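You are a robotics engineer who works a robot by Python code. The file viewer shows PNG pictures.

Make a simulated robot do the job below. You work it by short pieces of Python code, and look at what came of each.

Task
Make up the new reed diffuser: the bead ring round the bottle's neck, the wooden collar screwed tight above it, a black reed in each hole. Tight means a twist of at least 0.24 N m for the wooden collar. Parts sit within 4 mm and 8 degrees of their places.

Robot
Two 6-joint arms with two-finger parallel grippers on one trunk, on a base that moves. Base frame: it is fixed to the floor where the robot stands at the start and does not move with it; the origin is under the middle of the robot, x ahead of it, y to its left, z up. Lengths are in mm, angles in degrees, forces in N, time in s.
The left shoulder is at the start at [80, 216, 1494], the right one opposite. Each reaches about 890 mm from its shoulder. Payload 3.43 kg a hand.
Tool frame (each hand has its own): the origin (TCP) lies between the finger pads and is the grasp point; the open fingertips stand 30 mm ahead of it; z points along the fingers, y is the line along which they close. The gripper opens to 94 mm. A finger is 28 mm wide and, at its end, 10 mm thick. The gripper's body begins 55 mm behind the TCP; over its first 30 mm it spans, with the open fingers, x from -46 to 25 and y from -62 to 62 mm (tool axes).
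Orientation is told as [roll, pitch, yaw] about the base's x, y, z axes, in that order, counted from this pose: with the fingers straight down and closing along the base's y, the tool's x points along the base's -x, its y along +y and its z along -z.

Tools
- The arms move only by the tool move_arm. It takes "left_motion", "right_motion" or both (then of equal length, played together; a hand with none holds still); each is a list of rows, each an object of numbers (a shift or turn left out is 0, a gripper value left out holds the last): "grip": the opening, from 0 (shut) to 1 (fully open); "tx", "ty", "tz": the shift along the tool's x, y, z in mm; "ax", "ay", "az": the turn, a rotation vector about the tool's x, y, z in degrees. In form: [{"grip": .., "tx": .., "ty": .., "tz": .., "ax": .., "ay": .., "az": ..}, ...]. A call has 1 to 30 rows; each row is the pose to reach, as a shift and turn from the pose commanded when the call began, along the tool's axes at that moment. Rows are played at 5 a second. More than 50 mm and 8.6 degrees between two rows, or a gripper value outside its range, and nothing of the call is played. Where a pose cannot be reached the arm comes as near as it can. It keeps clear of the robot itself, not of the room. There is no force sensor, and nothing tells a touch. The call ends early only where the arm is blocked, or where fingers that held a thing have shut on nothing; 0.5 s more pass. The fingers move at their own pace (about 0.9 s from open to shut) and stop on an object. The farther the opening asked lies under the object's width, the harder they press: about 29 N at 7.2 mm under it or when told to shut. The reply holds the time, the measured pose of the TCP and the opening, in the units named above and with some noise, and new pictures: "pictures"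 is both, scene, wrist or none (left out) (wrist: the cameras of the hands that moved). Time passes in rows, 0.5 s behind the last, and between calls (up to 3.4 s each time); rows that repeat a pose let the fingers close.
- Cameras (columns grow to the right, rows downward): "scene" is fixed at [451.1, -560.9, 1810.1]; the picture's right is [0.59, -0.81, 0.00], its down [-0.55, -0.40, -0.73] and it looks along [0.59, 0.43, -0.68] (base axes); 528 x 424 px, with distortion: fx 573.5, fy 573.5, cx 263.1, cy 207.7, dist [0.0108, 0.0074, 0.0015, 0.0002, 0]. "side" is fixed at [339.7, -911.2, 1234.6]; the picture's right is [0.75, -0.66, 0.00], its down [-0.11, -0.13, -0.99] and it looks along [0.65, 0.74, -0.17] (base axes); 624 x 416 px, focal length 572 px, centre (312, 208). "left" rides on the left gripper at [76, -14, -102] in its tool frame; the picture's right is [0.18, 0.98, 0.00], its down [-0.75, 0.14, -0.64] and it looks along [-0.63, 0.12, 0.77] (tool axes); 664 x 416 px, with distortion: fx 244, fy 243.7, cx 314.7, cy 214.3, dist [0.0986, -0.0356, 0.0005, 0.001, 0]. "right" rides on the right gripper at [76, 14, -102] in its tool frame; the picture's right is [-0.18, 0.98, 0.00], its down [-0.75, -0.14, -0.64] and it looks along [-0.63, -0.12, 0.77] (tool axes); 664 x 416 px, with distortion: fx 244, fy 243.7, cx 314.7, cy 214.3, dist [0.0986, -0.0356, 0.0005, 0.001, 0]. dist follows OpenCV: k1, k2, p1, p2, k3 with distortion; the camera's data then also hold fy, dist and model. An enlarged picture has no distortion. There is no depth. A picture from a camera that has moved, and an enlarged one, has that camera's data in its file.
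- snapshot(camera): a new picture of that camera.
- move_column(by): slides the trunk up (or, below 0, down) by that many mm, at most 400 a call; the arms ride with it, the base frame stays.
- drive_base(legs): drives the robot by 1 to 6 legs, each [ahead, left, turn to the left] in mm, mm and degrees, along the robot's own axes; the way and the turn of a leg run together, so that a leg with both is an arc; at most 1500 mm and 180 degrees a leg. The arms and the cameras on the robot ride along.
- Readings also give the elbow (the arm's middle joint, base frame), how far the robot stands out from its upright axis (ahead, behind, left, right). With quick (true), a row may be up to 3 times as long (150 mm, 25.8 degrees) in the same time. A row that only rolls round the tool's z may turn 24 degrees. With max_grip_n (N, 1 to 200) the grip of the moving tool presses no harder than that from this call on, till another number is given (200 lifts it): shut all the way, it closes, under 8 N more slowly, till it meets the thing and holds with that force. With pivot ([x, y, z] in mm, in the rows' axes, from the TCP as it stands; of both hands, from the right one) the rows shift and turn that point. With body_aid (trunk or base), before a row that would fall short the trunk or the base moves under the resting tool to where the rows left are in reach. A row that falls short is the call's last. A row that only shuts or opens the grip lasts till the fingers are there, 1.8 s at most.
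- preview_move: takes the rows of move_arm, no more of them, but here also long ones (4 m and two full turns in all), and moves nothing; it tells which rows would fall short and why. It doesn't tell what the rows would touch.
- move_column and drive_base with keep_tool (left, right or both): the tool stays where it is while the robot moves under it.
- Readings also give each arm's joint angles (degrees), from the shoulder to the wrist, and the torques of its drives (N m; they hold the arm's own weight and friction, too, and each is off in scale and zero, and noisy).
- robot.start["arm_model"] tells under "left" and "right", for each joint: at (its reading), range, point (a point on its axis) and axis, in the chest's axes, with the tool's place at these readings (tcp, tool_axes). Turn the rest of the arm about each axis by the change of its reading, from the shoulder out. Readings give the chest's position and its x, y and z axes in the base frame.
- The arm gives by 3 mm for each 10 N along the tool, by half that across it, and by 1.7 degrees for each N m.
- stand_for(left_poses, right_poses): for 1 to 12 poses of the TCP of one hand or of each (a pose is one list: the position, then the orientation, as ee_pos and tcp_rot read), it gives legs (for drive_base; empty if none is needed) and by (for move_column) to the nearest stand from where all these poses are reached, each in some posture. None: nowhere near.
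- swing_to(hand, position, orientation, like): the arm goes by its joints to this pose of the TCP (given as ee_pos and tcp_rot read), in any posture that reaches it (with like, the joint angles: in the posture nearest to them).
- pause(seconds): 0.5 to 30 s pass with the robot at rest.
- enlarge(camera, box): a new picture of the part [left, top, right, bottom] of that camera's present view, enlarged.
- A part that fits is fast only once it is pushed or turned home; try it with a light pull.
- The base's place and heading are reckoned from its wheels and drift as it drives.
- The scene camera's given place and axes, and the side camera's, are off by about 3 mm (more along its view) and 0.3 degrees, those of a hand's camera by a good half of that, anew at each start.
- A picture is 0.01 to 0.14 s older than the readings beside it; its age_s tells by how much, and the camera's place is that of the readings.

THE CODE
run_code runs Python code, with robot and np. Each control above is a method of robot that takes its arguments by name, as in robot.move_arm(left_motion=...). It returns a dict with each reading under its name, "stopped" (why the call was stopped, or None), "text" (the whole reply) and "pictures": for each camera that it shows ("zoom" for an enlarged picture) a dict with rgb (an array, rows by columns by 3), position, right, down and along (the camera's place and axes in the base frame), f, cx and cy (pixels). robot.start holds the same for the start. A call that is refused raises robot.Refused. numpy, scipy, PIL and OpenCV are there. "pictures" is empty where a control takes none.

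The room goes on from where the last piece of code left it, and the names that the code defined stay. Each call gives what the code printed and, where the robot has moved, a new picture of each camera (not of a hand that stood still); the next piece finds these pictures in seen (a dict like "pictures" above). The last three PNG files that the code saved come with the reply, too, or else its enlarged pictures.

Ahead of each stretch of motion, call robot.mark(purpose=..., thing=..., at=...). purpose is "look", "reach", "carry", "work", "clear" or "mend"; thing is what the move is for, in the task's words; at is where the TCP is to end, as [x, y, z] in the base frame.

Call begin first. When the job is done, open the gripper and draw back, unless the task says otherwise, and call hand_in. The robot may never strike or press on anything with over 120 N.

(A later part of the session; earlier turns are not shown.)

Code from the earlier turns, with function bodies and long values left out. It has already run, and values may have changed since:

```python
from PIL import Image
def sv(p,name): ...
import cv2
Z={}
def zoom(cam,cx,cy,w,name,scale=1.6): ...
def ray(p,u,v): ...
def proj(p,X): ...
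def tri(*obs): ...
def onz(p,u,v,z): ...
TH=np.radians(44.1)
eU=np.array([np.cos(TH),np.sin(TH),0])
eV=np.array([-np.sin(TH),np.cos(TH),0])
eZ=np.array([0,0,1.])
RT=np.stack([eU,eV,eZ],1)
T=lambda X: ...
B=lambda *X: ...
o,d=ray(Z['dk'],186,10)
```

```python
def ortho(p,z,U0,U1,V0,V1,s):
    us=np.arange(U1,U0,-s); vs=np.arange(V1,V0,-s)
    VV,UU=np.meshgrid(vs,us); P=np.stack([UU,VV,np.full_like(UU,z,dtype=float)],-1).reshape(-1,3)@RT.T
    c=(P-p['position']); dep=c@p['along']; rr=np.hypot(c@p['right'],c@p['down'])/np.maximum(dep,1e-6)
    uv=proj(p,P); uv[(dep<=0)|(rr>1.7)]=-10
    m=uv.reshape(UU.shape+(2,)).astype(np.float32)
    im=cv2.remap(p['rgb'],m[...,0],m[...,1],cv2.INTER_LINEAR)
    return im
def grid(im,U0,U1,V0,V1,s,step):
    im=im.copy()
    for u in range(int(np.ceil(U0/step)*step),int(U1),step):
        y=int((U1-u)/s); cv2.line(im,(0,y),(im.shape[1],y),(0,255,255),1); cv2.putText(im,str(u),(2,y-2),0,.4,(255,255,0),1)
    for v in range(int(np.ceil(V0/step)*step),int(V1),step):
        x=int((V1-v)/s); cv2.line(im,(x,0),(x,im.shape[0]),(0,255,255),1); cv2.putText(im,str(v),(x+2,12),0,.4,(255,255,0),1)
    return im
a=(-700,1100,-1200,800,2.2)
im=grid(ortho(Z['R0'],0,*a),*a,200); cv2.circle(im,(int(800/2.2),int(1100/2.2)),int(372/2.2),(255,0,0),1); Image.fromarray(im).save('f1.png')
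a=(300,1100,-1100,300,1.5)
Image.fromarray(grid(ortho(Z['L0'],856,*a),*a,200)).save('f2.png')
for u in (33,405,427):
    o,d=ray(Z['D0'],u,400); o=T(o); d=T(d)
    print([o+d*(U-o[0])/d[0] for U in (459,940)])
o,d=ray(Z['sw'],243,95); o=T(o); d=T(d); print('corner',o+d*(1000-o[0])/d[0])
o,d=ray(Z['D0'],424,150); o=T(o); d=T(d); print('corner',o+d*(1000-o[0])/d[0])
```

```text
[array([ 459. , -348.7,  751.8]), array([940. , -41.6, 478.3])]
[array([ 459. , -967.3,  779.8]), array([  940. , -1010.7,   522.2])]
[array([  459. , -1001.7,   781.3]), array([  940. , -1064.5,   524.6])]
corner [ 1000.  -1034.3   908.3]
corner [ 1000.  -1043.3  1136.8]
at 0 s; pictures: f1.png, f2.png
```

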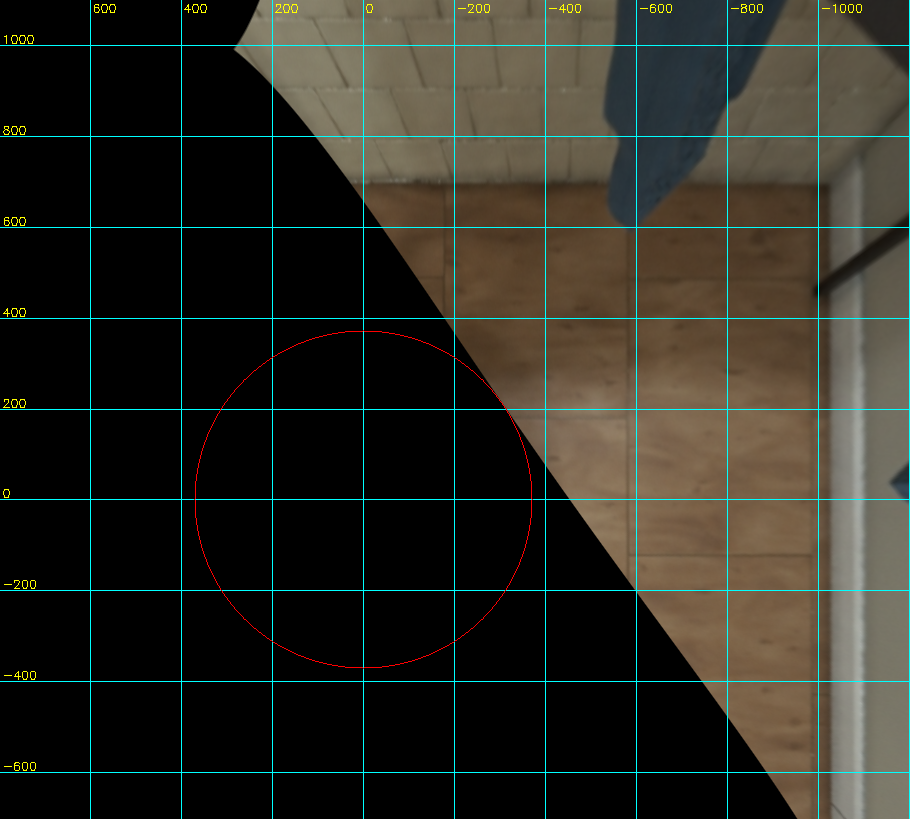

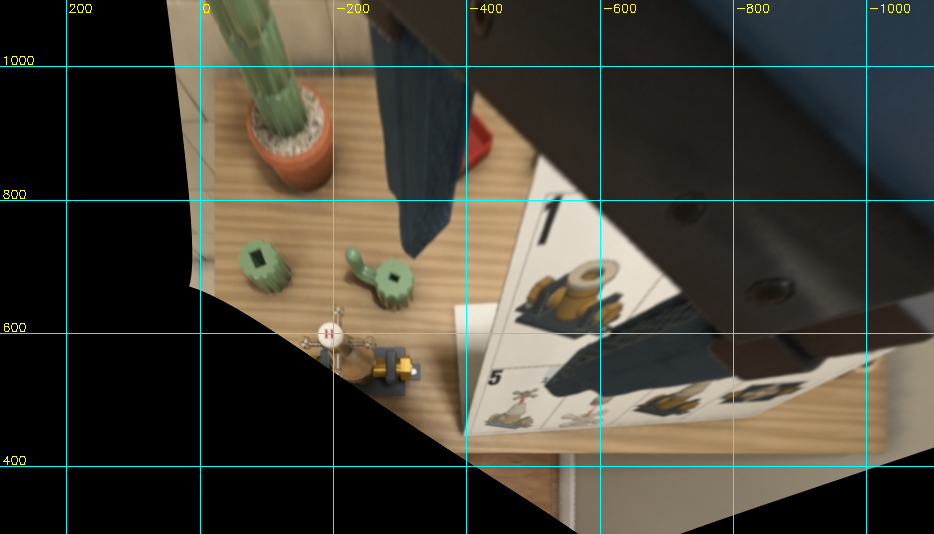

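```python
from scipy.spatial.transform import Rotation as Rot, Slerp
from scipy.optimize import least_squares
AM=robot.start['arm_model']; R0=np.diag([-1.,1,-1])
def fk(h,q):
    m=AM[h]; R=np.eye(3); t=np.zeros(3); pts=[]
    for i in range(7):
        p=np.array(m['point'][i]); a=np.array(m['axis'][i]); pts.append(R@p+t)
        if i==2: continue
        Ri=Rot.from_rotvec(a/np.linalg.norm(a)*np.radians(q[i]-m['at'][i])).as_matrix()
        t=t+R@(p-Ri@p); R=R@Ri
    return R@np.array(m['tcp'])+t, R@np.array(m['tool_axes']).T, np.array(pts)
Rz=lambda a: Rot.from_euler('z',a,degrees=True).as_matrix()
Ry=lambda a: Rot.from_euler('y',a,degrees=True).as_matrix()
Rx=lambda a: Rot.from_euler('x',a,degrees=True).as_matrix()
def OT(yaw=0,tilt=0,roll=0): return Rz(yaw)@Rx(roll)@Ry(-tilt)@R0   # table frame; tilt>0: fingers point ahead
def ik(h,P,R,st,q0=None):
    Rc=Rz(st[3]); p=Rc.T@(np.array(P)-np.array(st[:3])); Rr=Rc.T@R
    idx=[0,1,3,4,5,6]; rg=np.array(AM[h]['range'])[idx]
    q0=np.array(q0 if q0 is not None else [0,30,0,60,0,-90,0],float)
    def full(x): q=np.zeros(7); q[idx]=x; return q
    def f(x):
        a,b,_=fk(h,full(x)); return np.r_[a-p,300*Rot.from_matrix(b@Rr.T).as_rotvec()]
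    s=least_squares(f,np.clip(q0[idx],rg[:,0]+.01,rg[:,1]-.01),bounds=(rg[:,0],rg[:,1]))
    q=full(s.x); pts=fk(h,q)[2]@Rc.T+np.array(st[:3])
    return q,np.linalg.norm(s.fun),pts
reedtop=[T(x) for x in ([1145.4,-86.9,1103.8],[1109.6,-115.8,1103.9],[1085.5,-140.8,1104],[1057.3,-174,1104.2])]
reedhole=[T(x) for x in ([1143.2,-89.6,905.3],[1113.4,-116.7,905.4],[1083.6,-143.8,905.6],[1053.7,-171,906])]
print(np.array(reedtop),np.array(reedhole))
L=lambda a,b,n=40: np.linspace(np.array(a,float),np.array(b,float),n)
OB={'reeds':(np.vstack([L(a,b) for a,b in zip(reedtop,reedhole)]),2),
    'card':(np.vstack([L(a,b,30) for a,b in zip(L([476,-808,858],[452,-390,858],30),L([625,-799,1122],[597,-381,1122],30))]+[L([625,-799,1122],[673,-798,857])]),1),
    'spike':(L([812,-733,900],[812,-733,1055]),8),'rail':(L([-250,-972,1123],[400,-972,1123],80),11),
    'bottle':(L([895,-904,870],[895,-904,940]),34)}
def segd(P,a,b):
    t=np.clip((P-a)@(b-a)/((b-a)@(b-a)),0,1); return np.linalg.norm(P-a-t[:,None]*(b-a),axis=1)
def boxes(h,w=94):
    s=1 if h=='right' else -1
    return {'body':([-46,-max(52,w/2+16),-115],[25,max(52,w/2+16),-55]),'cam':([30,s*14-26,-140],[105,s*14+26,-82]),
      'f1':([-14,w/2,-55],[14,w/2+14,30]),'f2':([-14,-w/2-14,-55],[14,-w/2,30])}
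def clear(h,P,R,pts,w=94,skip=()):
    out={}; P=np.array(P,float)
    caps={'upper':(pts[1],pts[3],55),'fore':(pts[4],pts[5],45),'elb':(pts[3],pts[4],55),'wrist':(pts[5],P-R[:,2]*115,38)}
    for n,(O,r) in OB.items():
        if n in skip: continue
        for c,(a,b,rr) in caps.items(): out[n+'/'+c]=segd(O,a,b).min()-r-rr
        Lc=(O-P)@R
        for c,(lo,hi) in boxes(h,w).items(): out[n+'/'+c]=np.linalg.norm(np.maximum(0,np.maximum(np.array(lo)-Lc,Lc-np.array(hi))),axis=1).min()-r
    for c,(a,b,rr) in caps.items():
        out['wallR/'+c]=min(a[1],b[1])-rr+1036; out['wallB/'+c]=998-max(a[0],b[0])-rr
    for c,(lo,hi) in boxes(h,w).items():
        C=np.array([[x,y,z] for x in (lo[0],hi[0]) for y in (lo[1],hi[1]) for z in (lo[2],hi[2])])@R.T+P
        out['wallR/'+c]=C[:,1].min()+1036; out['wallB/'+c]=998-C[:,0].max()
    return [(k,int(v)) for k,v in sorted(out.items(),key=lambda x:x[1])[:3]]
poses={'ring':([792,-941,888],OT(0),62),'ring-10':([792,-941,888],OT(-12),62),'collar':([558,-934,892],OT(0),70),'neck':([895,-904,992],OT(0),62),'neck60':([895,-904,1000],OT(60),62),'neck-90':([895,-904,1000],OT(-90),62),'neck-30':([895,-904,1000],OT(-25),62),'up':([792,-941,1040],OT(0),50),
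 'reed4':([632,-860,1118],OT(0,15),25),'reed4up':([632,-860,1190],OT(0,15),5),'reedhigh':([888,-904,1260],OT(0,15),5),'reedlow':([888,-904,1140],OT(0,15),5)}
for st in ([230,-585,1494,0],[270,-585,1494,0],[270,-570,1494,-12]):
    print(st)
    for n,(P,R,w) in poses.items():
        q,e,pts=ik('right',P,R,st); print(' ',n,q,round(e,1),'elbow',pts[3],clear('right',P,R,pts,w,skip=('bottle',) if 'neck' in n else ()))
```

```text
[[ 762.1 -859.5 1103.8]
 [ 716.2 -855.3 1103.9]
 [ 681.5 -856.5 1104. ]
 [ 638.2 -860.7 1104.2]] [[ 758.6 -859.9  905.3]
 [ 718.3 -858.6  905.4]
 [ 678.1 -857.4  905.6]
 [ 637.7 -856.1  906. ]]
[230, -585, 1494, 0]
  ring [ 16.2  26.9   0.   52.5  -0.  -79.4 -16.2] 0.0 elbow [ 498.8 -855.7 1187.9] [('reeds/fore', -7), ('reeds/elb', 4), ('bottle/body', 23)]
  ring-10 [ 16.2  26.9   0.   52.5  -0.  -79.4  -4.2] 0.0 elbow [ 498.9 -855.7 1187.9] [('reeds/fore', -7), ('reeds/elb', 4), ('bottle/body', 13)]
  collar [ 28.2 -11.5   0.  101.9  -0.  -90.4 -28.2] 0.0 elbow [ 278.  -783.6 1131.7] [('reeds/body', 39), ('wallR/body', 50), ('wallR/f2', 53)]
  neck [ 10.   44.8   0.   39.9  -0.  -84.7 -10. ] 0.0 elbow [ 587.  -849.6 1263.2] [('reeds/cam', 26), ('reeds/elb', 56), ('wallB/body', 57)]
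  neck60 [ 10.   44.3   0.   42.3  -0.  -86.6 -70. ] 0.0 elbow [ 584.9 -849.2 1260.7] [('wallB/body', 34), ('wallR/cam', 35), ('wallB/f2', 57)]
  neck-90 [ 10.   44.3   0.   42.2  -0.  -86.6  80. ] 0.0 elbow [ 585.1 -849.3 1260.9] [('wallB/body', 51), ('reeds/elb', 57), ('wallB/fore', 57)]
  neck-30 [ 10.   44.3   0.   42.3  -0.  -86.6  15. ] 0.0 elbow [ 585.  -849.2 1260.8] [('reeds/cam', 32), ('wallB/body', 39), ('reeds/elb', 57)]
  up [  16.2   25.4    0.    82.5   -0.  -107.9  -16.2] 0.0 elbow [ 490.9 -853.4 1182.7] [('reeds/body', 27), ('reeds/elb', 32), ('reeds/fore', 41)]
  reed4 [  12.4   -4.7    0.   135.5    3.5 -115.   -10.4] 7.9 elbow [ 317.  -802.2 1130. ] [('reeds/f2', 9), ('reeds/f1', 10), ('card/f1', 33)]
  reed4up [  12.3   -4.5    0.   142.2    3.8 -115.    -9.8] 57.1 elbow [ 318.  -802.4 1130. ] [('reeds/f2', 52), ('reeds/f1', 52), ('card/f1', 55)]
  reedhigh [  11.1   44.3    0.    87.5    3.3 -115.    -9.3] 20.0 elbow [ 584.1 -854.6 1261. ] [('wallB/body', 79), ('wallR/body', 80), ('wallR/fore', 85)]
  reedlow [  11.1   35.1    0.    83.4    2.9 -103.8  -10.1] 0.0 elbow [ 543.8 -846.7 1219. ] [('card/elb', 67), ('reeds/elb', 70), ('card/upper', 79)]
[270, -585, 1494, 0]
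  ring [ 17.6  18.9   0.   65.1  -0.  -84.  -17.6] 0.0 elbow [ 494.7 -846.6 1163.3] [('reeds/fore', -16), ('reeds/elb', -2), ('bottle/body', 23)]
  ring-10 [ 17.6  18.9   0.   65.1  -0.  -83.9  -5.6] 0.0 elbow [ 494.7 -846.6 1163.3] [('reeds/fore', -16), ('reeds/elb', -2), ('bottle/body', 13)]
  collar [ 32.6 -16.9   0.  106.4  -0.  -89.5 -32.6] 0.0 elbow [ 290.8 -762.9 1136.7] [('reeds/body', 39), ('wallR/body', 50), ('wallR/f2', 53)]
  neck [ 10.7  34.5   0.   58.6  -0.  -93.1 -10.7] 0.0 elbow [ 581.5 -844.6 1216.7] [('reeds/elb', 24), ('reeds/cam', 26), ('reeds/fore', 34)]
  neck60 [ 10.7  34.4   0.   60.2  -0.  -94.6 -70.7] 0.0 elbow [ 581.  -844.5 1216.3] [('reeds/elb', 26), ('wallB/body', 34), ('wallR/cam', 35)]
  neck-90 [ 10.7  34.5   0.   60.1  -0.  -94.6  79.3] 0.0 elbow [ 581.1 -844.5 1216.5] [('reeds/elb', 27), ('reeds/fore', 37), ('card/elb', 41)]
  neck-30 [ 10.7  34.5   0.   60.1  -0.  -94.6  14.3] 0.0 elbow [ 581.1 -844.5 1216.4] [('reeds/elb', 26), ('reeds/cam', 32), ('reeds/fore', 36)]
  up [  17.6   19.3    0.    92.    -0.  -111.2  -17.6] 0.0 elbow [ 497.1 -847.4 1164.4] [('reeds/elb', 18), ('reeds/body', 27), ('reeds/fore', 28)]
  reed4 [  14.5  -10.9    0.   141.5    4.1 -115.   -12.2] 7.4 elbow [ 318.4 -792.5 1131.4] [('reeds/f2', 9), ('reeds/f1', 10), ('card/f1', 33)]
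  reed4up [  14.3  -10.2    0.   147.     4.4 -115.   -11.5] 57.2 elbow [ 322.6 -793.7 1131. ] [('reeds/f2', 52), ('reeds/f1', 52), ('card/f1', 55)]
  reedhigh [  12.    37.7    0.    97.2    3.8 -115.    -9.8] 43.3 elbow [ 595.  -852.9 1230.2] [('card/upper', 68), ('card/elb', 68), ('reeds/upper', 76)]
  reedlow [  12.    29.3    0.    93.7    3.2 -108.3  -10.6] 0.0 elbow [ 554.6 -844.3 1196.3] [('card/elb', 48), ('reeds/elb', 51), ('card/upper', 55)]
[270, -570, 1494, -12]
  ring [  4.4  28.6   0.   49.6  -0.  -78.2 -16.4] 0.0 elbow [ 500.9 -855.5 1193.9] [('reeds/fore', -5), ('reeds/elb', 5), ('bottle/body', 23)]
  ring-10 [  4.4  28.6   0.   49.6  -0.  -78.2  -4.4] 0.0 elbow [ 500.9 -855.5 1194. ] [('reeds/fore', -5), ('reeds/elb', 5), ('bottle/body', 13)]
  collar [ 16.2 -10.4   0.  100.9  -0.  -90.5 -28.2] 0.0 elbow [ 277.7 -783.9 1131.1] [('reeds/body', 39), ('wallR/body', 50), ('wallR/f2', 53)]
  neck [ -1.8  47.4   0.   35.   -0.  -82.3 -10.2] 0.0 elbow [ 590.1 -849.1 1276. ] [('reeds/cam', 26), ('wallB/body', 57), ('wallB/fore', 58)]
  neck60 [ -1.8  46.6   0.   37.9  -0.  -84.5 -70.2] 0.0 elbow [ 587.3 -848.6 1272.2] [('wallB/body', 34), ('wallR/cam', 35), ('wallB/f2', 57)]
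  neck-90 [ -1.8  46.7   0.   37.8  -0.  -84.5  79.8] 0.0 elbow [ 587.5 -848.7 1272.5] [('wallB/body', 51), ('wallB/fore', 57), ('wallB/f1', 58)]
  neck-30 [ -1.8  46.7   0.   37.8  -0.  -84.5  14.8] 0.0 elbow [ 587.5 -848.6 1272.5] [('reeds/cam', 32), ('wallB/body', 39), ('wallB/fore', 58)]
  up [   4.4   26.6    0.    80.6   -0.  -107.2  -16.4] 0.0 elbow [ 490.4 -852.4 1186.7] [('reeds/body', 27), ('reeds/elb', 34), ('wallR/body', 43)]
  reed4 [   0.7   -3.5    0.   134.3    3.6 -115.   -10.7] 7.9 elbow [ 317.4 -800.7 1130.2] [('reeds/f2', 9), ('reeds/f1', 10), ('card/f1', 33)]
  reed4up [   0.6   -3.2    0.   140.9    3.9 -115.   -10.1] 57.0 elbow [ 319.1 -801.1 1130.3] [('reeds/f2', 52), ('reeds/f1', 52), ('card/f1', 55)]
  reedhigh [  -0.7   45.5    0.    85.9    3.3 -115.    -9.5] 15.4 elbow [ 581.8 -853.3 1266.5] [('wallB/body', 79), ('wallR/body', 80), ('wallR/fore', 86)]
  reedlow [  -0.7   36.2    0.    81.4    3.  -102.9  -10.3] 0.0 elbow [ 542.2 -845.4 1223.7] [('card/elb', 70), ('reeds/elb', 74), ('wallB/body', 79)]
at 0 s; pictures: none, as the robot has not moved
```

```python
res=[]
for Uc in (190,210,230,250,270):
  for yaw in (-45,-30,-15,0,15,30):
    for tilt in (-15,-10,0,10,15):
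        st=[Uc,-595,1500,0]; R=OT(yaw,tilt); P=np.array([792,-941,861])-R[:,2]*27
        q,e,pts=ik('right',P,R,st)
        if e>1: continue
        c=clear('right',P,R,pts,60); res.append((c[0][1],Uc,yaw,tilt,q[3].round(),c))
res.sort(key=lambda x:-x[0])
for r in res[:22]: print(r)
print([r for r in res if r[2]==0 and r[3]==0])
```

```text
(17, 190, 30, 10, np.float64(46.0), [('reeds/fore', 17), ('wallR/cam', 18), ('wallR/body', 25)])
(16, 190, 0, 0, np.float64(31.0), [('reeds/fore', 16), ('bottle/body', 23), ('reeds/elb', 26)])
(16, 190, 15, 0, np.float64(31.0), [('reeds/fore', 16), ('reeds/elb', 26), ('bottle/body', 29)])
(16, 190, 30, 0, np.float64(31.0), [('reeds/fore', 16), ('reeds/elb', 26), ('bottle/body', 27)])
(15, 190, 15, 15, np.float64(54.0), [('reeds/fore', 15), ('wallR/body', 29), ('reeds/body', 32)])
(14, 210, 15, 15, np.float64(60.0), [('reeds/fore', 14), ('wallR/body', 29), ('reeds/body', 32)])
(13, 210, 30, 10, np.float64(54.0), [('reeds/fore', 13), ('wallR/cam', 18), ('wallR/body', 25)])
(12, 190, 30, 15, np.float64(50.0), [('wallR/cam', 12), ('wallR/body', 19), ('wallR/fore', 20)])
(12, 210, 30, 15, np.float64(57.0), [('wallR/cam', 12), ('wallR/body', 19), ('wallR/fore', 20)])
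(12, 230, 15, 15, np.float64(66.0), [('reeds/fore', 12), ('wallR/body', 29), ('reeds/body', 32)])
(12, 230, 30, 15, np.float64(63.0), [('wallR/cam', 12), ('wallR/body', 19), ('wallR/fore', 20)])
(12, 250, 30, 15, np.float64(68.0), [('wallR/cam', 12), ('reeds/fore', 18), ('wallR/body', 19)])
(12, 270, 30, 15, np.float64(73.0), [('wallR/cam', 12), ('reeds/fore', 16), ('wallR/body', 19)])
(11, 190, -15, 0, np.float64(31.0), [('bottle/body', 11), ('reeds/fore', 16), ('reeds/cam', 19)])
(10, 190, 15, 10, np.float64(49.0), [('reeds/fore', 10), ('wallR/body', 32), ('reeds/body', 32)])
(10, 230, 30, 10, np.float64(60.0), [('reeds/fore', 10), ('wallR/cam', 18), ('wallR/body', 25)])
(10, 250, 15, 15, np.float64(71.0), [('reeds/fore', 10), ('wallR/body', 29), ('reeds/body', 32)])
(9, 230, 15, -10, np.float64(32.0), [('reeds/fore', 9), ('reeds/elb', 9), ('bottle/body', 13)])
(8, 250, 30, 10, np.float64(66.0), [('reeds/fore', 8), ('wallR/cam', 18), ('wallR/body', 25)])
(8, 270, 15, 15, np.float64(75.0), [('reeds/fore', 8), ('wallR/body', 29), ('reeds/body', 32)])
(7, 210, 15, 10, np.float64(56.0), [('reeds/fore', 7), ('wallR/body', 32), ('reeds/body', 32)])
(7, 230, 0, -10, np.float64(28.0), [('bottle/body', 7), ('reeds/elb', 16), ('reeds/fore', 18)])
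[(16, 190, 0, 0, np.float64(31.0), [('reeds/fore', 16), ('bottle/body', 23), ('reeds/elb', 26)]), (4, 210, 0, 0, np.float64(43.0), [('reeds/fore', 4), ('reeds/elb', 14), ('bottle/body', 23)]), (-3, 230, 0, 0, np.float64(52.0), [('reeds/fore', -3), ('reeds/elb', 7), ('bottle/body', 23)]), (-8, 250, 0, 0, np.float64(59.0), [('reeds/fore', -8), ('reeds/elb', 3), ('bottle/body', 23)]), (-12, 270, 0, 0, np.float64(64.0), [('reeds/fore', -12), ('reeds/elb', 0), ('bottle/body', 23)])]
at 0 s; pictures: none, as the robot has not moved
```

```python
last=dict(robot.start)
def upd(r):
    for k,v in r.items():
        if k not in('pictures','text'): last[k]=v
    return r
def meas(h):
    return RT.T@np.array(last[h+'_ee_pos']), RT.T@Rot.from_euler('xyz',last[h+'_tcp_rot'],degrees=True).as_matrix()@R0
CMD={h:meas(h) for h in ('left','right')}
def path(start,wps,v=40,w=7.5,acc=14,rad=25,n=None,vend=0):
    Ps=[np.array(start[0],float)]+[np.array(a[0],float) for a in wps]; Rs=[start[1]]+[a[1] for a in wps]
    seg=[max(np.linalg.norm(Ps[i+1]-Ps[i]),np.degrees(Rot.from_matrix(Rs[i].T@Rs[i+1]).magnitude())*v/w,1e-3) for i in range(len(wps))]
    S=np.r_[0,np.cumsum(seg)]; Ltot=S[-1]; sl=Slerp(S,Rot.from_matrix(Rs)); PP=np.array(Ps)
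    lin=lambda s: np.array([np.interp(s,S,PP[:,k]) for k in range(3)])
    def pos(s):
        for i in range(1,len(S)-1):
            r=min(rad,seg[i-1]/2,seg[i]/2)
            if abs(s-S[i])<r:
                t=(s-S[i]+r)/(2*r); return (1-t)**2*lin(S[i]-r)+2*t*(1-t)*PP[i]+t*t*lin(S[i]+r)
        return lin(s)
    ss=np.linspace(0,Ltot,2001); sm=(ss[1:]+ss[:-1])/2
    vv=np.minimum(v,np.minimum(np.sqrt(2*acc*sm),np.sqrt(2*acc*(Ltot-sm))))
    tt=np.r_[0,np.cumsum(np.diff(ss)/vv)]; N=max(int(np.ceil(tt[-1])),n or 1)
    return [(pos(s),sl(min(s,Ltot)).as_matrix()) for s in np.interp(np.arange(1,N+1)/N*tt[-1],tt,ss)]
def rows(h,pl,grip=None):
    P0,Rc=CMD[h]; out=[]
    for i,(P,R) in enumerate(pl):
        t=Rc.T@(P-P0); a=Rot.from_matrix(Rc.T@R).as_rotvec(degrees=True)
        d=dict(zip(('tx','ty','tz','ax','ay','az'),map(float,np.r_[t,a])))
        g=grip[i] if isinstance(grip,(list,np.ndarray)) else grip
        if g is not None: d['grip']=float(g)/94
        out.append(d)
    return out
def stand():
    c=T(last['chest position']); return [c[0],c[1],c[2],last['robot x, y, heading'][2]-np.degrees(TH)]
def show(h='right'):
    P,R=meas(h); print(h,'P',P,'cmd',CMD[h][0],'rpy',Rot.from_matrix(R@R0).as_euler('xyz',degrees=True),'w',last[h+'_grip_width'],'q',last[h+'_joint angles'],'tau',last[h+'_joint torques'],'stand',np.array(stand()),'stopped',last['stopped'])
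def check(h,pl,w=94,skip=(),st=None):
    q=last[h+'_joint angles']
    for P,R in pl:
        q,e,pts=ik(h,P,R,st or stand(),q); print(P,q,round(e,1),clear(h,P,R,pts,w,skip))
def go(h,pl,grip=None,**k):
    r=upd(robot.move_arm(**{h+'_motion':rows(h,pl,grip)},**k)); CMD[h]=pl[-1]
    if r['stopped'] or 'short' in r['text']: print(r['text'])
    show(h); return r
RB=RT.T  # robot axes at the start, in the table frame
plL=path(CMD['left'],[(RB@np.array([480,300,1200]),RB@OT(0,45))],n=10)
plR=path(CMD['right'],[(RB@np.array([540,-325,1190]),RB@OT(0,30))],n=10)
print(len(plL),len(plR)); check('left',plL); check('right',plR[-3:])
print(robot.preview_move(left_motion=rows('left',plL),right_motion=rows('right',plR))['text'])
```

```text
10 10
[ 522.6 -359.9 1128.8] [ -11.3   37.3    0.    78.6   -0.4 -114.8   11.4] 0.0 [('card/f1', 47), ('card/body', 65), ('card/f2', 73)]
[ 524.9 -342.2 1134.1] [ -10.3   33.7    0.    85.7   -1.  -115.    10. ] 1.8 [('card/f1', 63), ('card/f2', 72), ('card/body', 78)]
[ 528.6 -313.  1142.7] [  -8.3   28.4    0.    96.4   -1.7 -115.     7.7] 1.8 [('card/f2', 76), ('card/f1', 89), ('card/body', 101)]
[ 533.1 -277.7 1153.1] [  -5.5   22.5    0.   107.6   -1.8 -114.1    4.7] 0.0 [('card/f2', 91), ('card/f1', 122), ('card/body', 130)]
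[ 537.6 -242.4 1163.5] [  -2.    17.     0.   117.2   -1.  -111.7    1.7] 0.0 [('card/f2', 113), ('card/f1', 155), ('card/body', 159)]
[ 542.2 -207.  1173.9] [   2.4   11.6    0.   125.4    1.1 -108.1   -1.6] 0.0 [('card/f2', 138), ('card/f1', 190), ('card/body', 191)]
[ 546.7 -171.7 1184.3] [   7.8    6.3    0.   132.2    4.5 -103.4   -5.2] 0.0 [('card/f2', 167), ('card/body', 226), ('card/f1', 226)]
[ 550.4 -142.6 1192.9] [ 13.4   2.1   0.  136.8   8.6 -99.   -8.7] 0.0 [('card/f2', 193), ('card/body', 256), ('card/f1', 256)]
[ 552.7 -124.9 1198.2] [ 17.3  -0.3   0.  139.1  11.8 -96.1 -11.2] 0.0 [('card/f2', 210), ('card/body', 274), ('card/f1', 275)]
[ 553.5 -118.6 1200. ] [ 18.7  -1.2   0.  139.8  13.  -95.1 -12.2] 0.0 [('card/f2', 216), ('card/body', 281), ('card/f1', 281)]
[ 154.8 -598.  1172.3] [  16.4   13.8    0.   122.4    8.  -109.8  -12.1] 0.0 [('rail/f2', 302), ('rail/body', 328), ('card/f1', 356)]
[ 159.8 -606.3 1185.4] [  16.7   15.3    0.   122.4    8.6 -109.3  -11.9] 0.0 [('rail/f2', 295), ('rail/body', 327), ('card/f1', 359)]
[ 161.6 -609.2 1190. ] [  16.7   15.8    0.   122.4    8.9 -109.1  -11.9] 0.0 [('rail/f2', 292), ('rail/body', 327), ('card/f1', 360)]
every row is in reach
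at 0 s; pictures: scene, side
```

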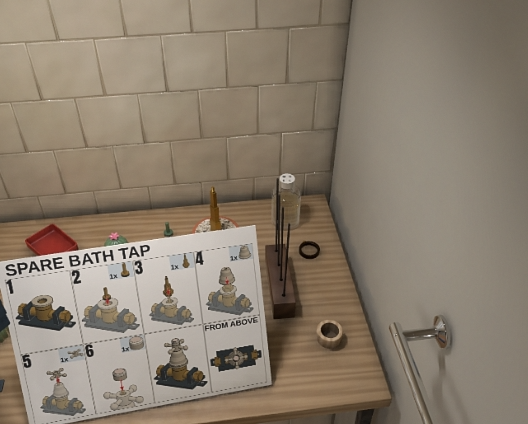

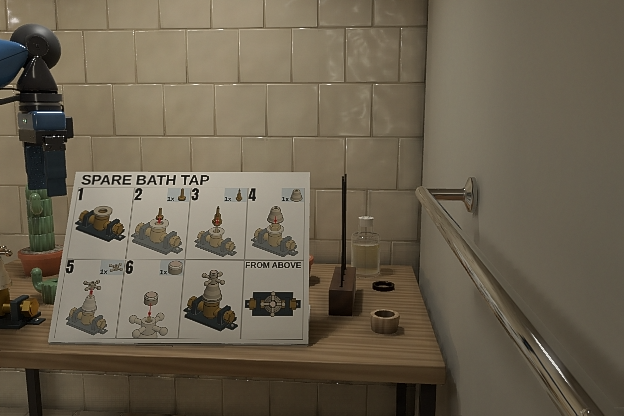

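```python
robot.mark(purpose='reach',thing='bead ring',at=[1224,-125,888])
n=len(plR)
r=upd(robot.move_arm(left_motion=rows('left',plL),right_motion=rows('right',plR,list(np.linspace(94,64,n+1)[1:]))))
CMD['left']=plL[-1];CMD['right']=plR[-1]; show('left');show('right'); print(last['stands out'])
def ride(st0,st1,hs=('left','right')):
    dR=Rz(st1[3]-st0[3])
    for h in hs: CMD[h]=(dR@(CMD[h][0]-np.array(st0[:3]))+np.array(st1[:3]),dR@CMD[h][1])
def leg_to(U,V,hd):
    x,y,h=last['robot x, y, heading']; D=Rz(-h)@(B(U,V,0)-np.array([x,y,0])); th=hd+np.degrees(TH)-h
    a=Rz(-th/2)@D/np.sinc(th/360); return [float(a[0]),float(a[1]),float(th)]
if not r['stopped'] and meas('left')[0][2]>1190 and meas('right')[0][2]>1180:
    st0=stand(); lg=leg_to(70,-570,0); print(lg)
    r=upd(robot.drive_base(legs=[lg])); print(r['text']); ride(st0,stand()); show('left');show('right')
```

```text
left P [ 553.7 -116.4 1201.1] cmd [ 553.5 -118.6 1200. ] rpy [  0.2 -45.  -44.4] w 93.8 q [18.6, -0.8, 0.0, 139.9, 13.2, -95.5, -12.3] tau [1.48, 10.18, -0.77, 5.24, 0.29, 0.98, 0.11] stand [   0.9   -1.  1493.8  -44.3] stopped None
right P [ 162.5 -608.5 1188.8] cmd [ 161.6 -609.2 1190. ] rpy [ -0.1 -30.1 -44.1] w 64.2 q [17.0, 15.6, 0.0, 122.6, 8.9, -108.9, -12.0] tau [-0.2, 13.68, 0.41, 5.19, 0.1, 0.31, 0.01] stand [   0.9   -1.  1493.8  -44.3] stopped None
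[567.0, 399.0, 369.0, 375.0]
[288.15279293152156, -512.3551359225212, 44.300000000000004]
clock: 6.4
left_ee_pos: [571.2, 195.8, 1201.0]
left_tcp_rot: [0.2, -45.0, 45.3]
left_grip_width: 93.8
left_joint angles: [18.5, -0.8, 0.0, 139.8, 13.0, -95.4, -12.2]
left_joint torques: [1.23, 10.14, -0.97, 6.37, 0.06, 0.98, 0.18]
left_elbow: [366.8, -119.9, 1130.5]
right_ee_pos: [1059.6, -198.3, 1188.7]
right_tcp_rot: [0.0, -30.1, 45.5]
right_grip_width: 64.2
right_joint angles: [17.0, 15.5, 0.0, 122.6, 8.9, -108.9, -12.0]
right_joint torques: [-0.38, 13.81, 0.59, 5.33, 0.15, 0.35, -0.03]
right_elbow: [776.2, -386.4, 1155.3]
trunk travel left (down, up): [-825.0, 15.0]
robot x, y, heading: [451.3, -356.8, 45.5]
stands out: [567.0, 383.0, 362.0, 374.0]
chest position: [450.0, -355.4, 1492.6]
chest axes: [[0.7001, 0.714, -0.0008], [-0.714, 0.7001, 0.0008], [0.0011, 0.0, 1.0]]
left P [ 546.5 -256.9 1201. ] cmd [ 546.  -255.  1198.8] rpy [  0.2 -45.    1.2] w 93.8 q [18.5, -0.8, 0.0, 139.8, 13.0, -95.4, -12.2] tau [1.23, 10.14, -0.97, 6.37, 0.06, 0.98, 0.18] stand [  75.8 -568.4 1492.6    1.4] stopped None
right P [ 622.9 -879.8 1188.7] cmd [ 623.4 -878.1 1188.8] rpy [ -0.  -30.1   1.4] w 64.2 q [17.0, 15.5, 0.0, 122.6, 8.9, -108.9, -12.0] tau [-0.38, 13.81, 0.59, 5.33, 0.15, 0.35, -0.03] stand [  75.8 -568.4 1492.6    1.4] stopped None
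at 6 s; pictures: scene, right, left, side
```

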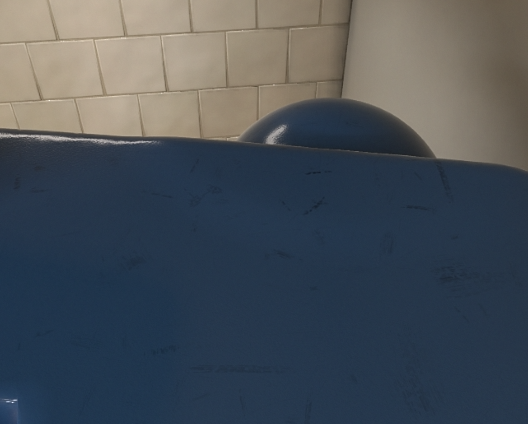

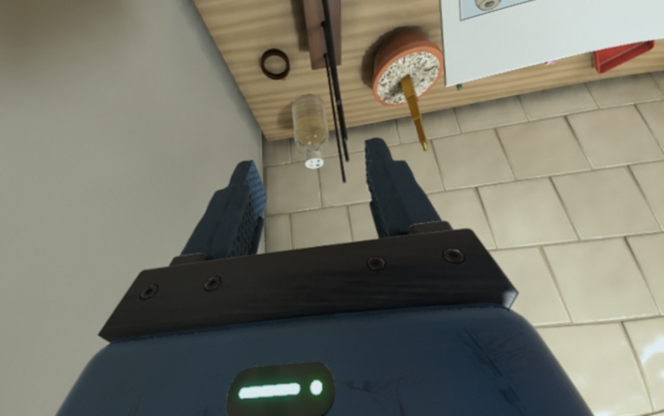

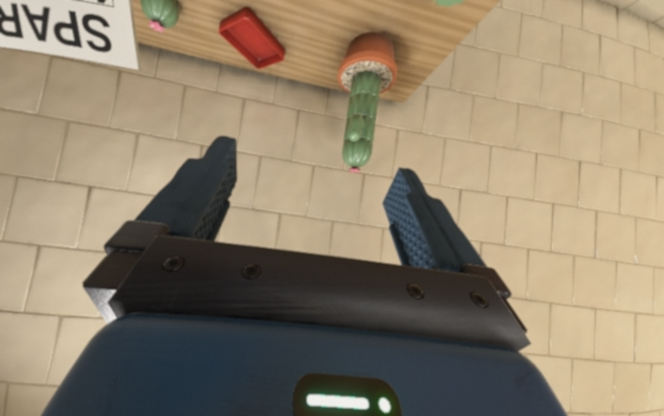

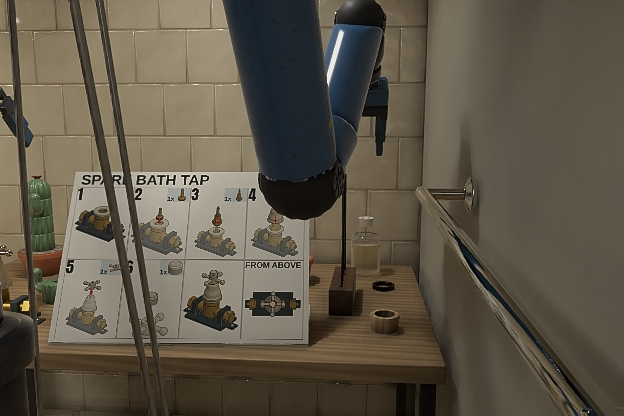

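```python
z=zoom('right',330,100,300,'r1',1.8)
def draw(name,pts,out=None,col=(255,0,0)):
    im=Z[name]['rgb'].copy()
    for u,v in proj(Z[name],np.array(pts)@RT.T):
        if abs(u)<1e4 and abs(v)<1e4: cv2.circle(im,(int(round(u*8)),int(round(v*8))),12,col,-1,cv2.LINE_AA,3)
    Image.fromarray(im).save(out or name+'.png')
def circ(c,r,n=24): a=np.linspace(0,2*np.pi,n,endpoint=False); return np.array(c)+r*np.stack([np.cos(a),np.sin(a),0*a],1)
kp=[[895.1,-903.9,988.4],[792.3,-941.3,864.1],*reedtop,[624,-800,1122.4],T([1410.4,-49.5,854.9])]
draw('r1',kp); print(proj(z,np.array(kp)@RT.T))
zoom('side',350,110,330,'d1',1.8)
P,R=meas('right'); q,e,pts=ik('right',P,R,stand(),last['right_joint angles'])
draw('d1',[*pts[3:],P+R@[0,32,30],P+R@[0,-32,30],P+R@[0,-42,30]])
```

```text
[[ 530.3  607.2]
 [ 375.2  220.3]
 [ 652.   680.9]
 [ 663.2  590. ]
 [ 654.2  499.8]
 [ 622.   341.9]
 [1050.6  286.7]
 [ 340.9  517.5]]
at 6 s; pictures: r1.png, d1.png
```

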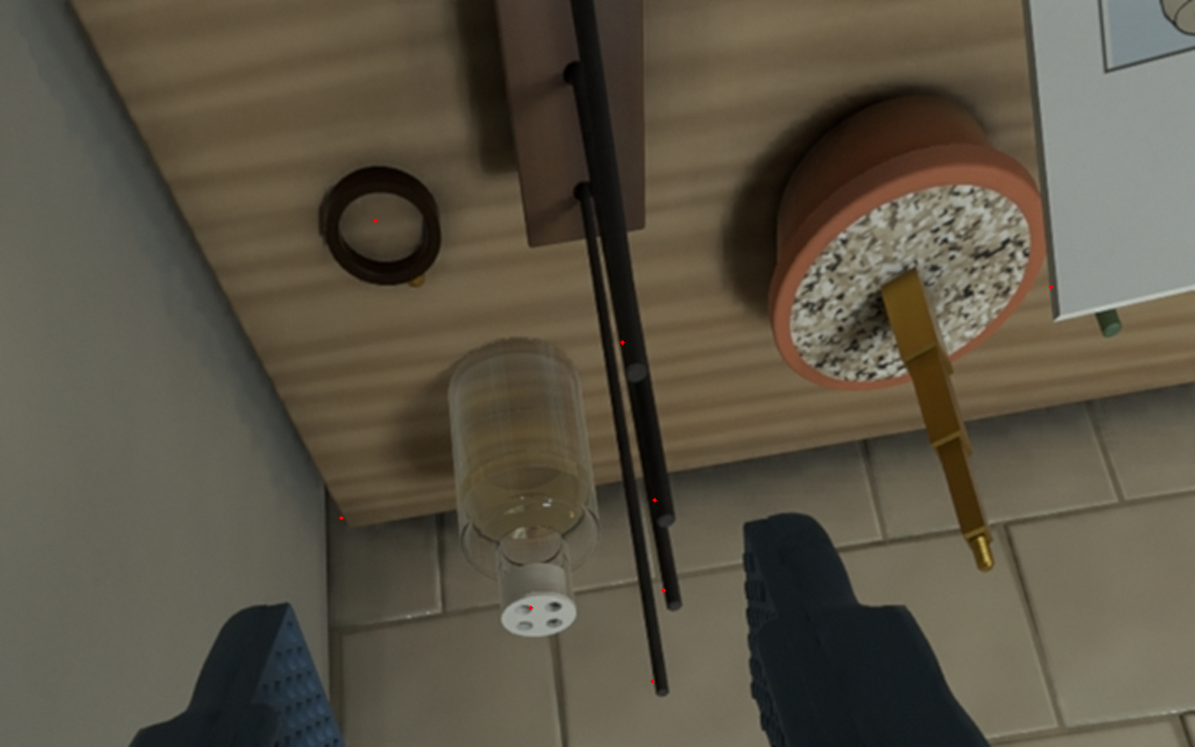

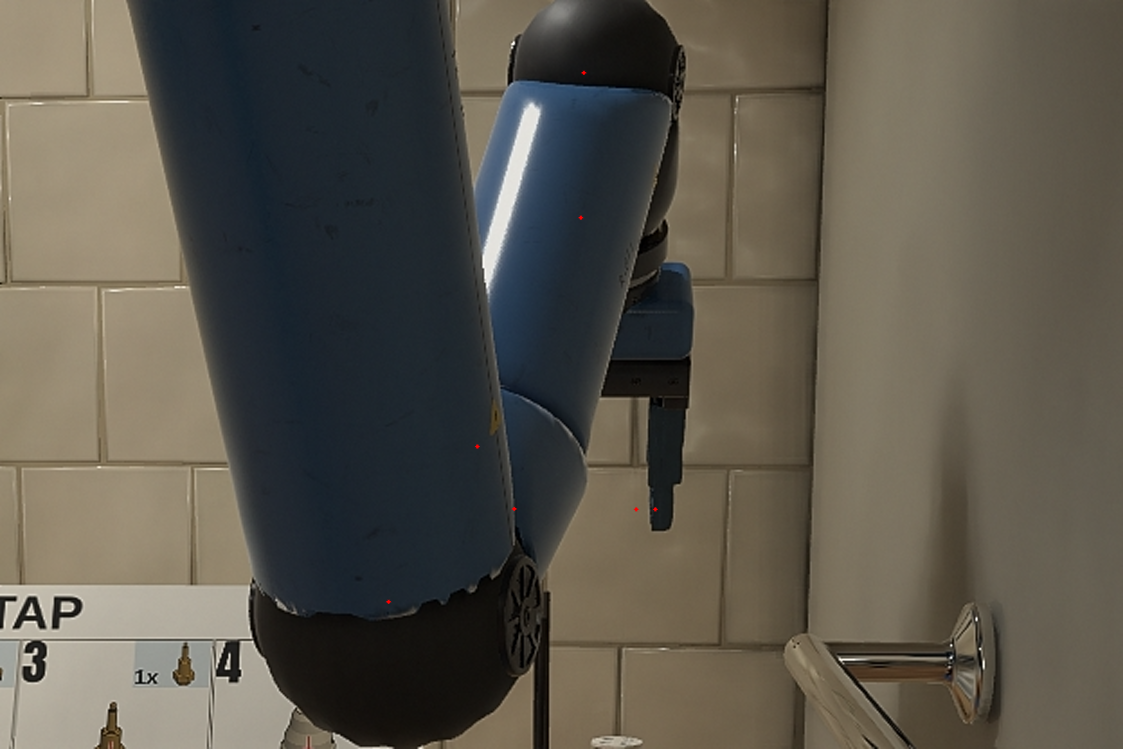

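```python
OBS={ # name: list of (picture,u,v)
'cap':[('sb',506,174),('db',627,85),('r1',539,615)],
'hFL':[('sb',467,150),('db',594,76),('r1',555,623)],'hFR':[('sb',541,149),('db',666,78),('r1',525,626)],
'hNL':[('sb',470,197),('db',587,90),('r1',554,606)],'hNR':[('sb',544,196),('db',659,92),('r1',523,609)],
'ring':[('sr',535,410),('dr',505,296),('r1',379,230)],'collar':[('sc',433,312),('dc',496,235)],
't1':[('sb',391,176),('dt',522,109),('r1',662,692)],'t2':[('sb',410,367),('dt',483,145),('r1',675,606)],
't3':[('sb',453,517),('dt',484,174),('r1',666,521)],'t4':[('sb',529,713),('dt',506,213),('r1',637,372)],
'b1':[('sk',372,91),('dk',512,116),('r1',583,191)],'b2':[('sk',392,209),('dk',499,173),('r1',574,72)],'b3':[('sk',413,333),('dk',485,234)],'b4':[('sk',435,463),('dk',470,298)],
'k1':[('sk',356,537),('dk',342,333)],'k2':[('sk',537,522),('dk',586,339)],'k3':[('sk',283,44),('dk',409,89),('r1',645,229)],'k4':[('sk',447,33),('dk',622,95),('r1',529,246)],
'k5':[('sk',351,662),('dk',340,595)],'k6':[('sk',529,649),('dk',583,604)],
'tbr':[('sb',955,361),('db',1170,660),('r1',347,526)],'spike':[('sp',715,262),('r1',986,568)]}
EP={'r1':1}  # epoch of the base for hand pictures
def bundle(verbose=True):
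    names=list(OBS); ne=max(EP.values())
    X0=np.array([T(tri(*OBS[n])[0]) for n in names])
    def cam(pn,x):
        p=Z[pn]; C=T(p['position']); A=RT.T@np.stack([p['right'],p['down'],p['along']],1)
        k={'s':0,'d':1,'r':2}[pn[0]]; c=x[6*k:6*k+6]
        C=C+A@c[:3]; A=A@Rot.from_rotvec(c[3:],degrees=True).as_matrix()
        if k==2:
            e=x[18+3*(EP[pn]-1):18+3*EP[pn]]; o=np.array([800,-900,0.]); C=Rz(e[2])@(C-o)+o+[e[0],e[1],0]; A=Rz(e[2])@A
            j=hp.index(pn); c=x[18+3*ne+6*j:18+3*ne+6*j+6]; C=C+c[:3]; A=A@Rot.from_rotvec(c[3:],degrees=True).as_matrix()
        return C,A
    hp=list(EP); npar=18+3*ne+6*len(hp)
    sig=np.r_[[2,2,4,.2,.2,.2]*2,[1.1,1.1,1.8,.12,.12,.12],[10,10,.6]*ne,[.35,.35,.35,.06,.06,.06]*len(hp)]
    pics=sorted({o[0] for n in names for o in OBS[n]})
    def f(x):
        X=x[npar:].reshape(-1,3); out=[x[:npar]/sig]; cs={pn:cam(pn,x) for pn in pics}
        for n,P in zip(names,X):
            for pn,u,v in OBS[n]:
                C,A=cs[pn]; c=(P-C)@A; p=Z[pn]
                out.append(np.array([c[0]-c[2]*(u-p['cx'])/p['f'],c[1]-c[2]*(v-p['cy'])/p['f']])/.3)
        return np.concatenate(out)
    s=least_squares(f,np.r_[np.zeros(npar),X0.ravel()],loss='soft_l1'); x=s.x
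    PT=dict(zip(names,x[npar:].reshape(-1,3)))
    if verbose:
        with np.printoptions(precision=2): print('scene',x[:6],'side',x[6:12],'hand',x[12:18],'drift',x[18:18+3*ne],'rms',np.sqrt(np.mean(s.fun[npar:]**2))*.3,'max',np.abs(s.fun[npar:]).max()*.3)
        print('; '.join(f'{n}{PT[n]}' for n in names))
    return PT,x[:npar]
PT,XC=bundle()
def width(pn,px,P): p=Z[pn]; return px*((B(P)-p['position'])@p['along'])/p['f']
print('cap',width('db',182,PT['cap']),'body',width('db',347,PT['cap']-[0,0,60]),'ring OD',width('dr',308,PT['ring']),'ID',width('dr',236,PT['ring']),'h',width('dr',56,PT['ring'])/.93)
print('collar top',width('dc',396,PT['collar']),'max',width('dc',419,PT['collar']),'bot',width('dc',363,PT['collar']),'ID',width('dc',287,PT['collar']),'h',width('dc',215,PT['collar'])/.92,'reed',width('dt',28,PT['t2']),'chamfer',width('sb',43,PT['cap']),'hole',width('sb',28,PT['cap']),'neck h',width('db',185,PT['cap'])/.97)
```

```text
scene [ 0.39 -0.45  1.76 -0.07  0.21 -0.24] side [-0.63  0.34 -0.62  0.09 -0.09 -0.09] hand [-0.04  0.05 -0.28  0.    0.02  0.1 ] drift [-9.57 -3.36 -0.22] rms 0.2189774826314749 max 1.3523805141980747
cap[ 887.  -904.2  992.4]; hFL[ 894.7 -898.   992.7]; hFR[ 893.1 -911.6  992.8]; hNL[ 881.5 -896.6  992.3]; hNR[ 879.8 -910.1  992.5]; ring[ 783.1 -941.8  869.6]; collar[ 554.5 -935.2  887.7]; t1[ 755.7 -860.  1106.6]; t2[ 710.5 -855.8 1106.7]; t3[ 676.3 -857.1 1106.7]; t4[ 633.3 -861.3 1106.8]; b1[ 752.1 -861.1  909.4]; b2[ 712.  -859.9  909.5]; b3[ 672.5 -858.6  909.4]; b4[ 632.5 -857.3  909.7]; k1[ 614.5 -835.7  908.4]; k2[ 612.9 -878.3  909. ]; k3[ 771.7 -840.2  909.1]; k4[ 769.5 -883.   909.5]; k5[ 614.5 -835.5  860. ]; k6[ 612.4 -878.4  860.5]; tbr[  969.6 -1017.2   860.3]; spike[ 819.8 -737.8 1043.7]
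cap 34.34988528147147 body 66.01162817673598 ring OD 47.03656326910229 ID 36.041003024377076 h 9.195809045767797
collar top 49.13521785240941 max 51.9890310105039 bot 45.040616364708626 ID 35.610625059700766 h 28.996683789712403 reed 3.905643594301675 chamfer 7.940922851605915 hole 5.170833484766642 neck h 35.9959713213562
at 6 s; pictures: none, as the robot has not moved
```

```python
st0=stand(); lg=leg_to(190,-586,0); print(lg)
r=upd(robot.drive_base(legs=[lg])); ride(st0,stand()); print(last['stands out'],last['robot x, y, heading']); show('left');show('right')
z=zoom('right',330,130,400,'r2',1.9)
off=np.r_[XC[18:20],0]
nm=['cap','t1','t2','t3','tbr','spike','ring']
print(dict(zip(nm,proj(z,np.array([PT[n]-off for n in nm])@RT.T).round().tolist())))
print(robot.snapshot(camera='right').keys())
```

```text
[114.01370677010475, -17.101664463379535, -1.3999999999999986]
[568.0, 393.0, 371.0, 373.0] [543.7, -285.6, 44.3]
left P [ 670.1 -281.  1200.2] cmd [ 667.2 -279.8 1200. ] rpy [  0.2 -44.8  -0.2] w 93.8 q [18.5, -0.8, 0.0, 139.8, 13.0, -95.4, -12.2] tau [1.51, 10.89, -1.11, 5.34, 0.25, 0.77, 0.19] stand [ 190.6 -583.3 1493.8    0.2] stopped None
right P [ 729.9 -908.7 1187.5] cmd [ 731.6 -904.4 1190. ] rpy [  0.  -30.    0.1] w 64.2 q [17.0, 15.5, 0.0, 122.6, 8.9, -108.9, -12.0] tau [-0.26, 13.98, 0.52, 5.02, 0.1, 0.3, -0.03] stand [ 190.6 -583.3 1493.8    0.2] stopped None
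{'cap': [623.0, 353.0], 't1': [797.0, 325.0], 't2': [843.0, 137.0], 't3': [868.0, -93.0], 'tbr': [433.0, 307.0], 'spike': [1137.0, 240.0], 'ring': [457.0, -77.0]}
dict_keys(['stopped', 'text', 'taken', 'pictures'])
at 9 s; pictures: scene, right, left, side, r2.png
```

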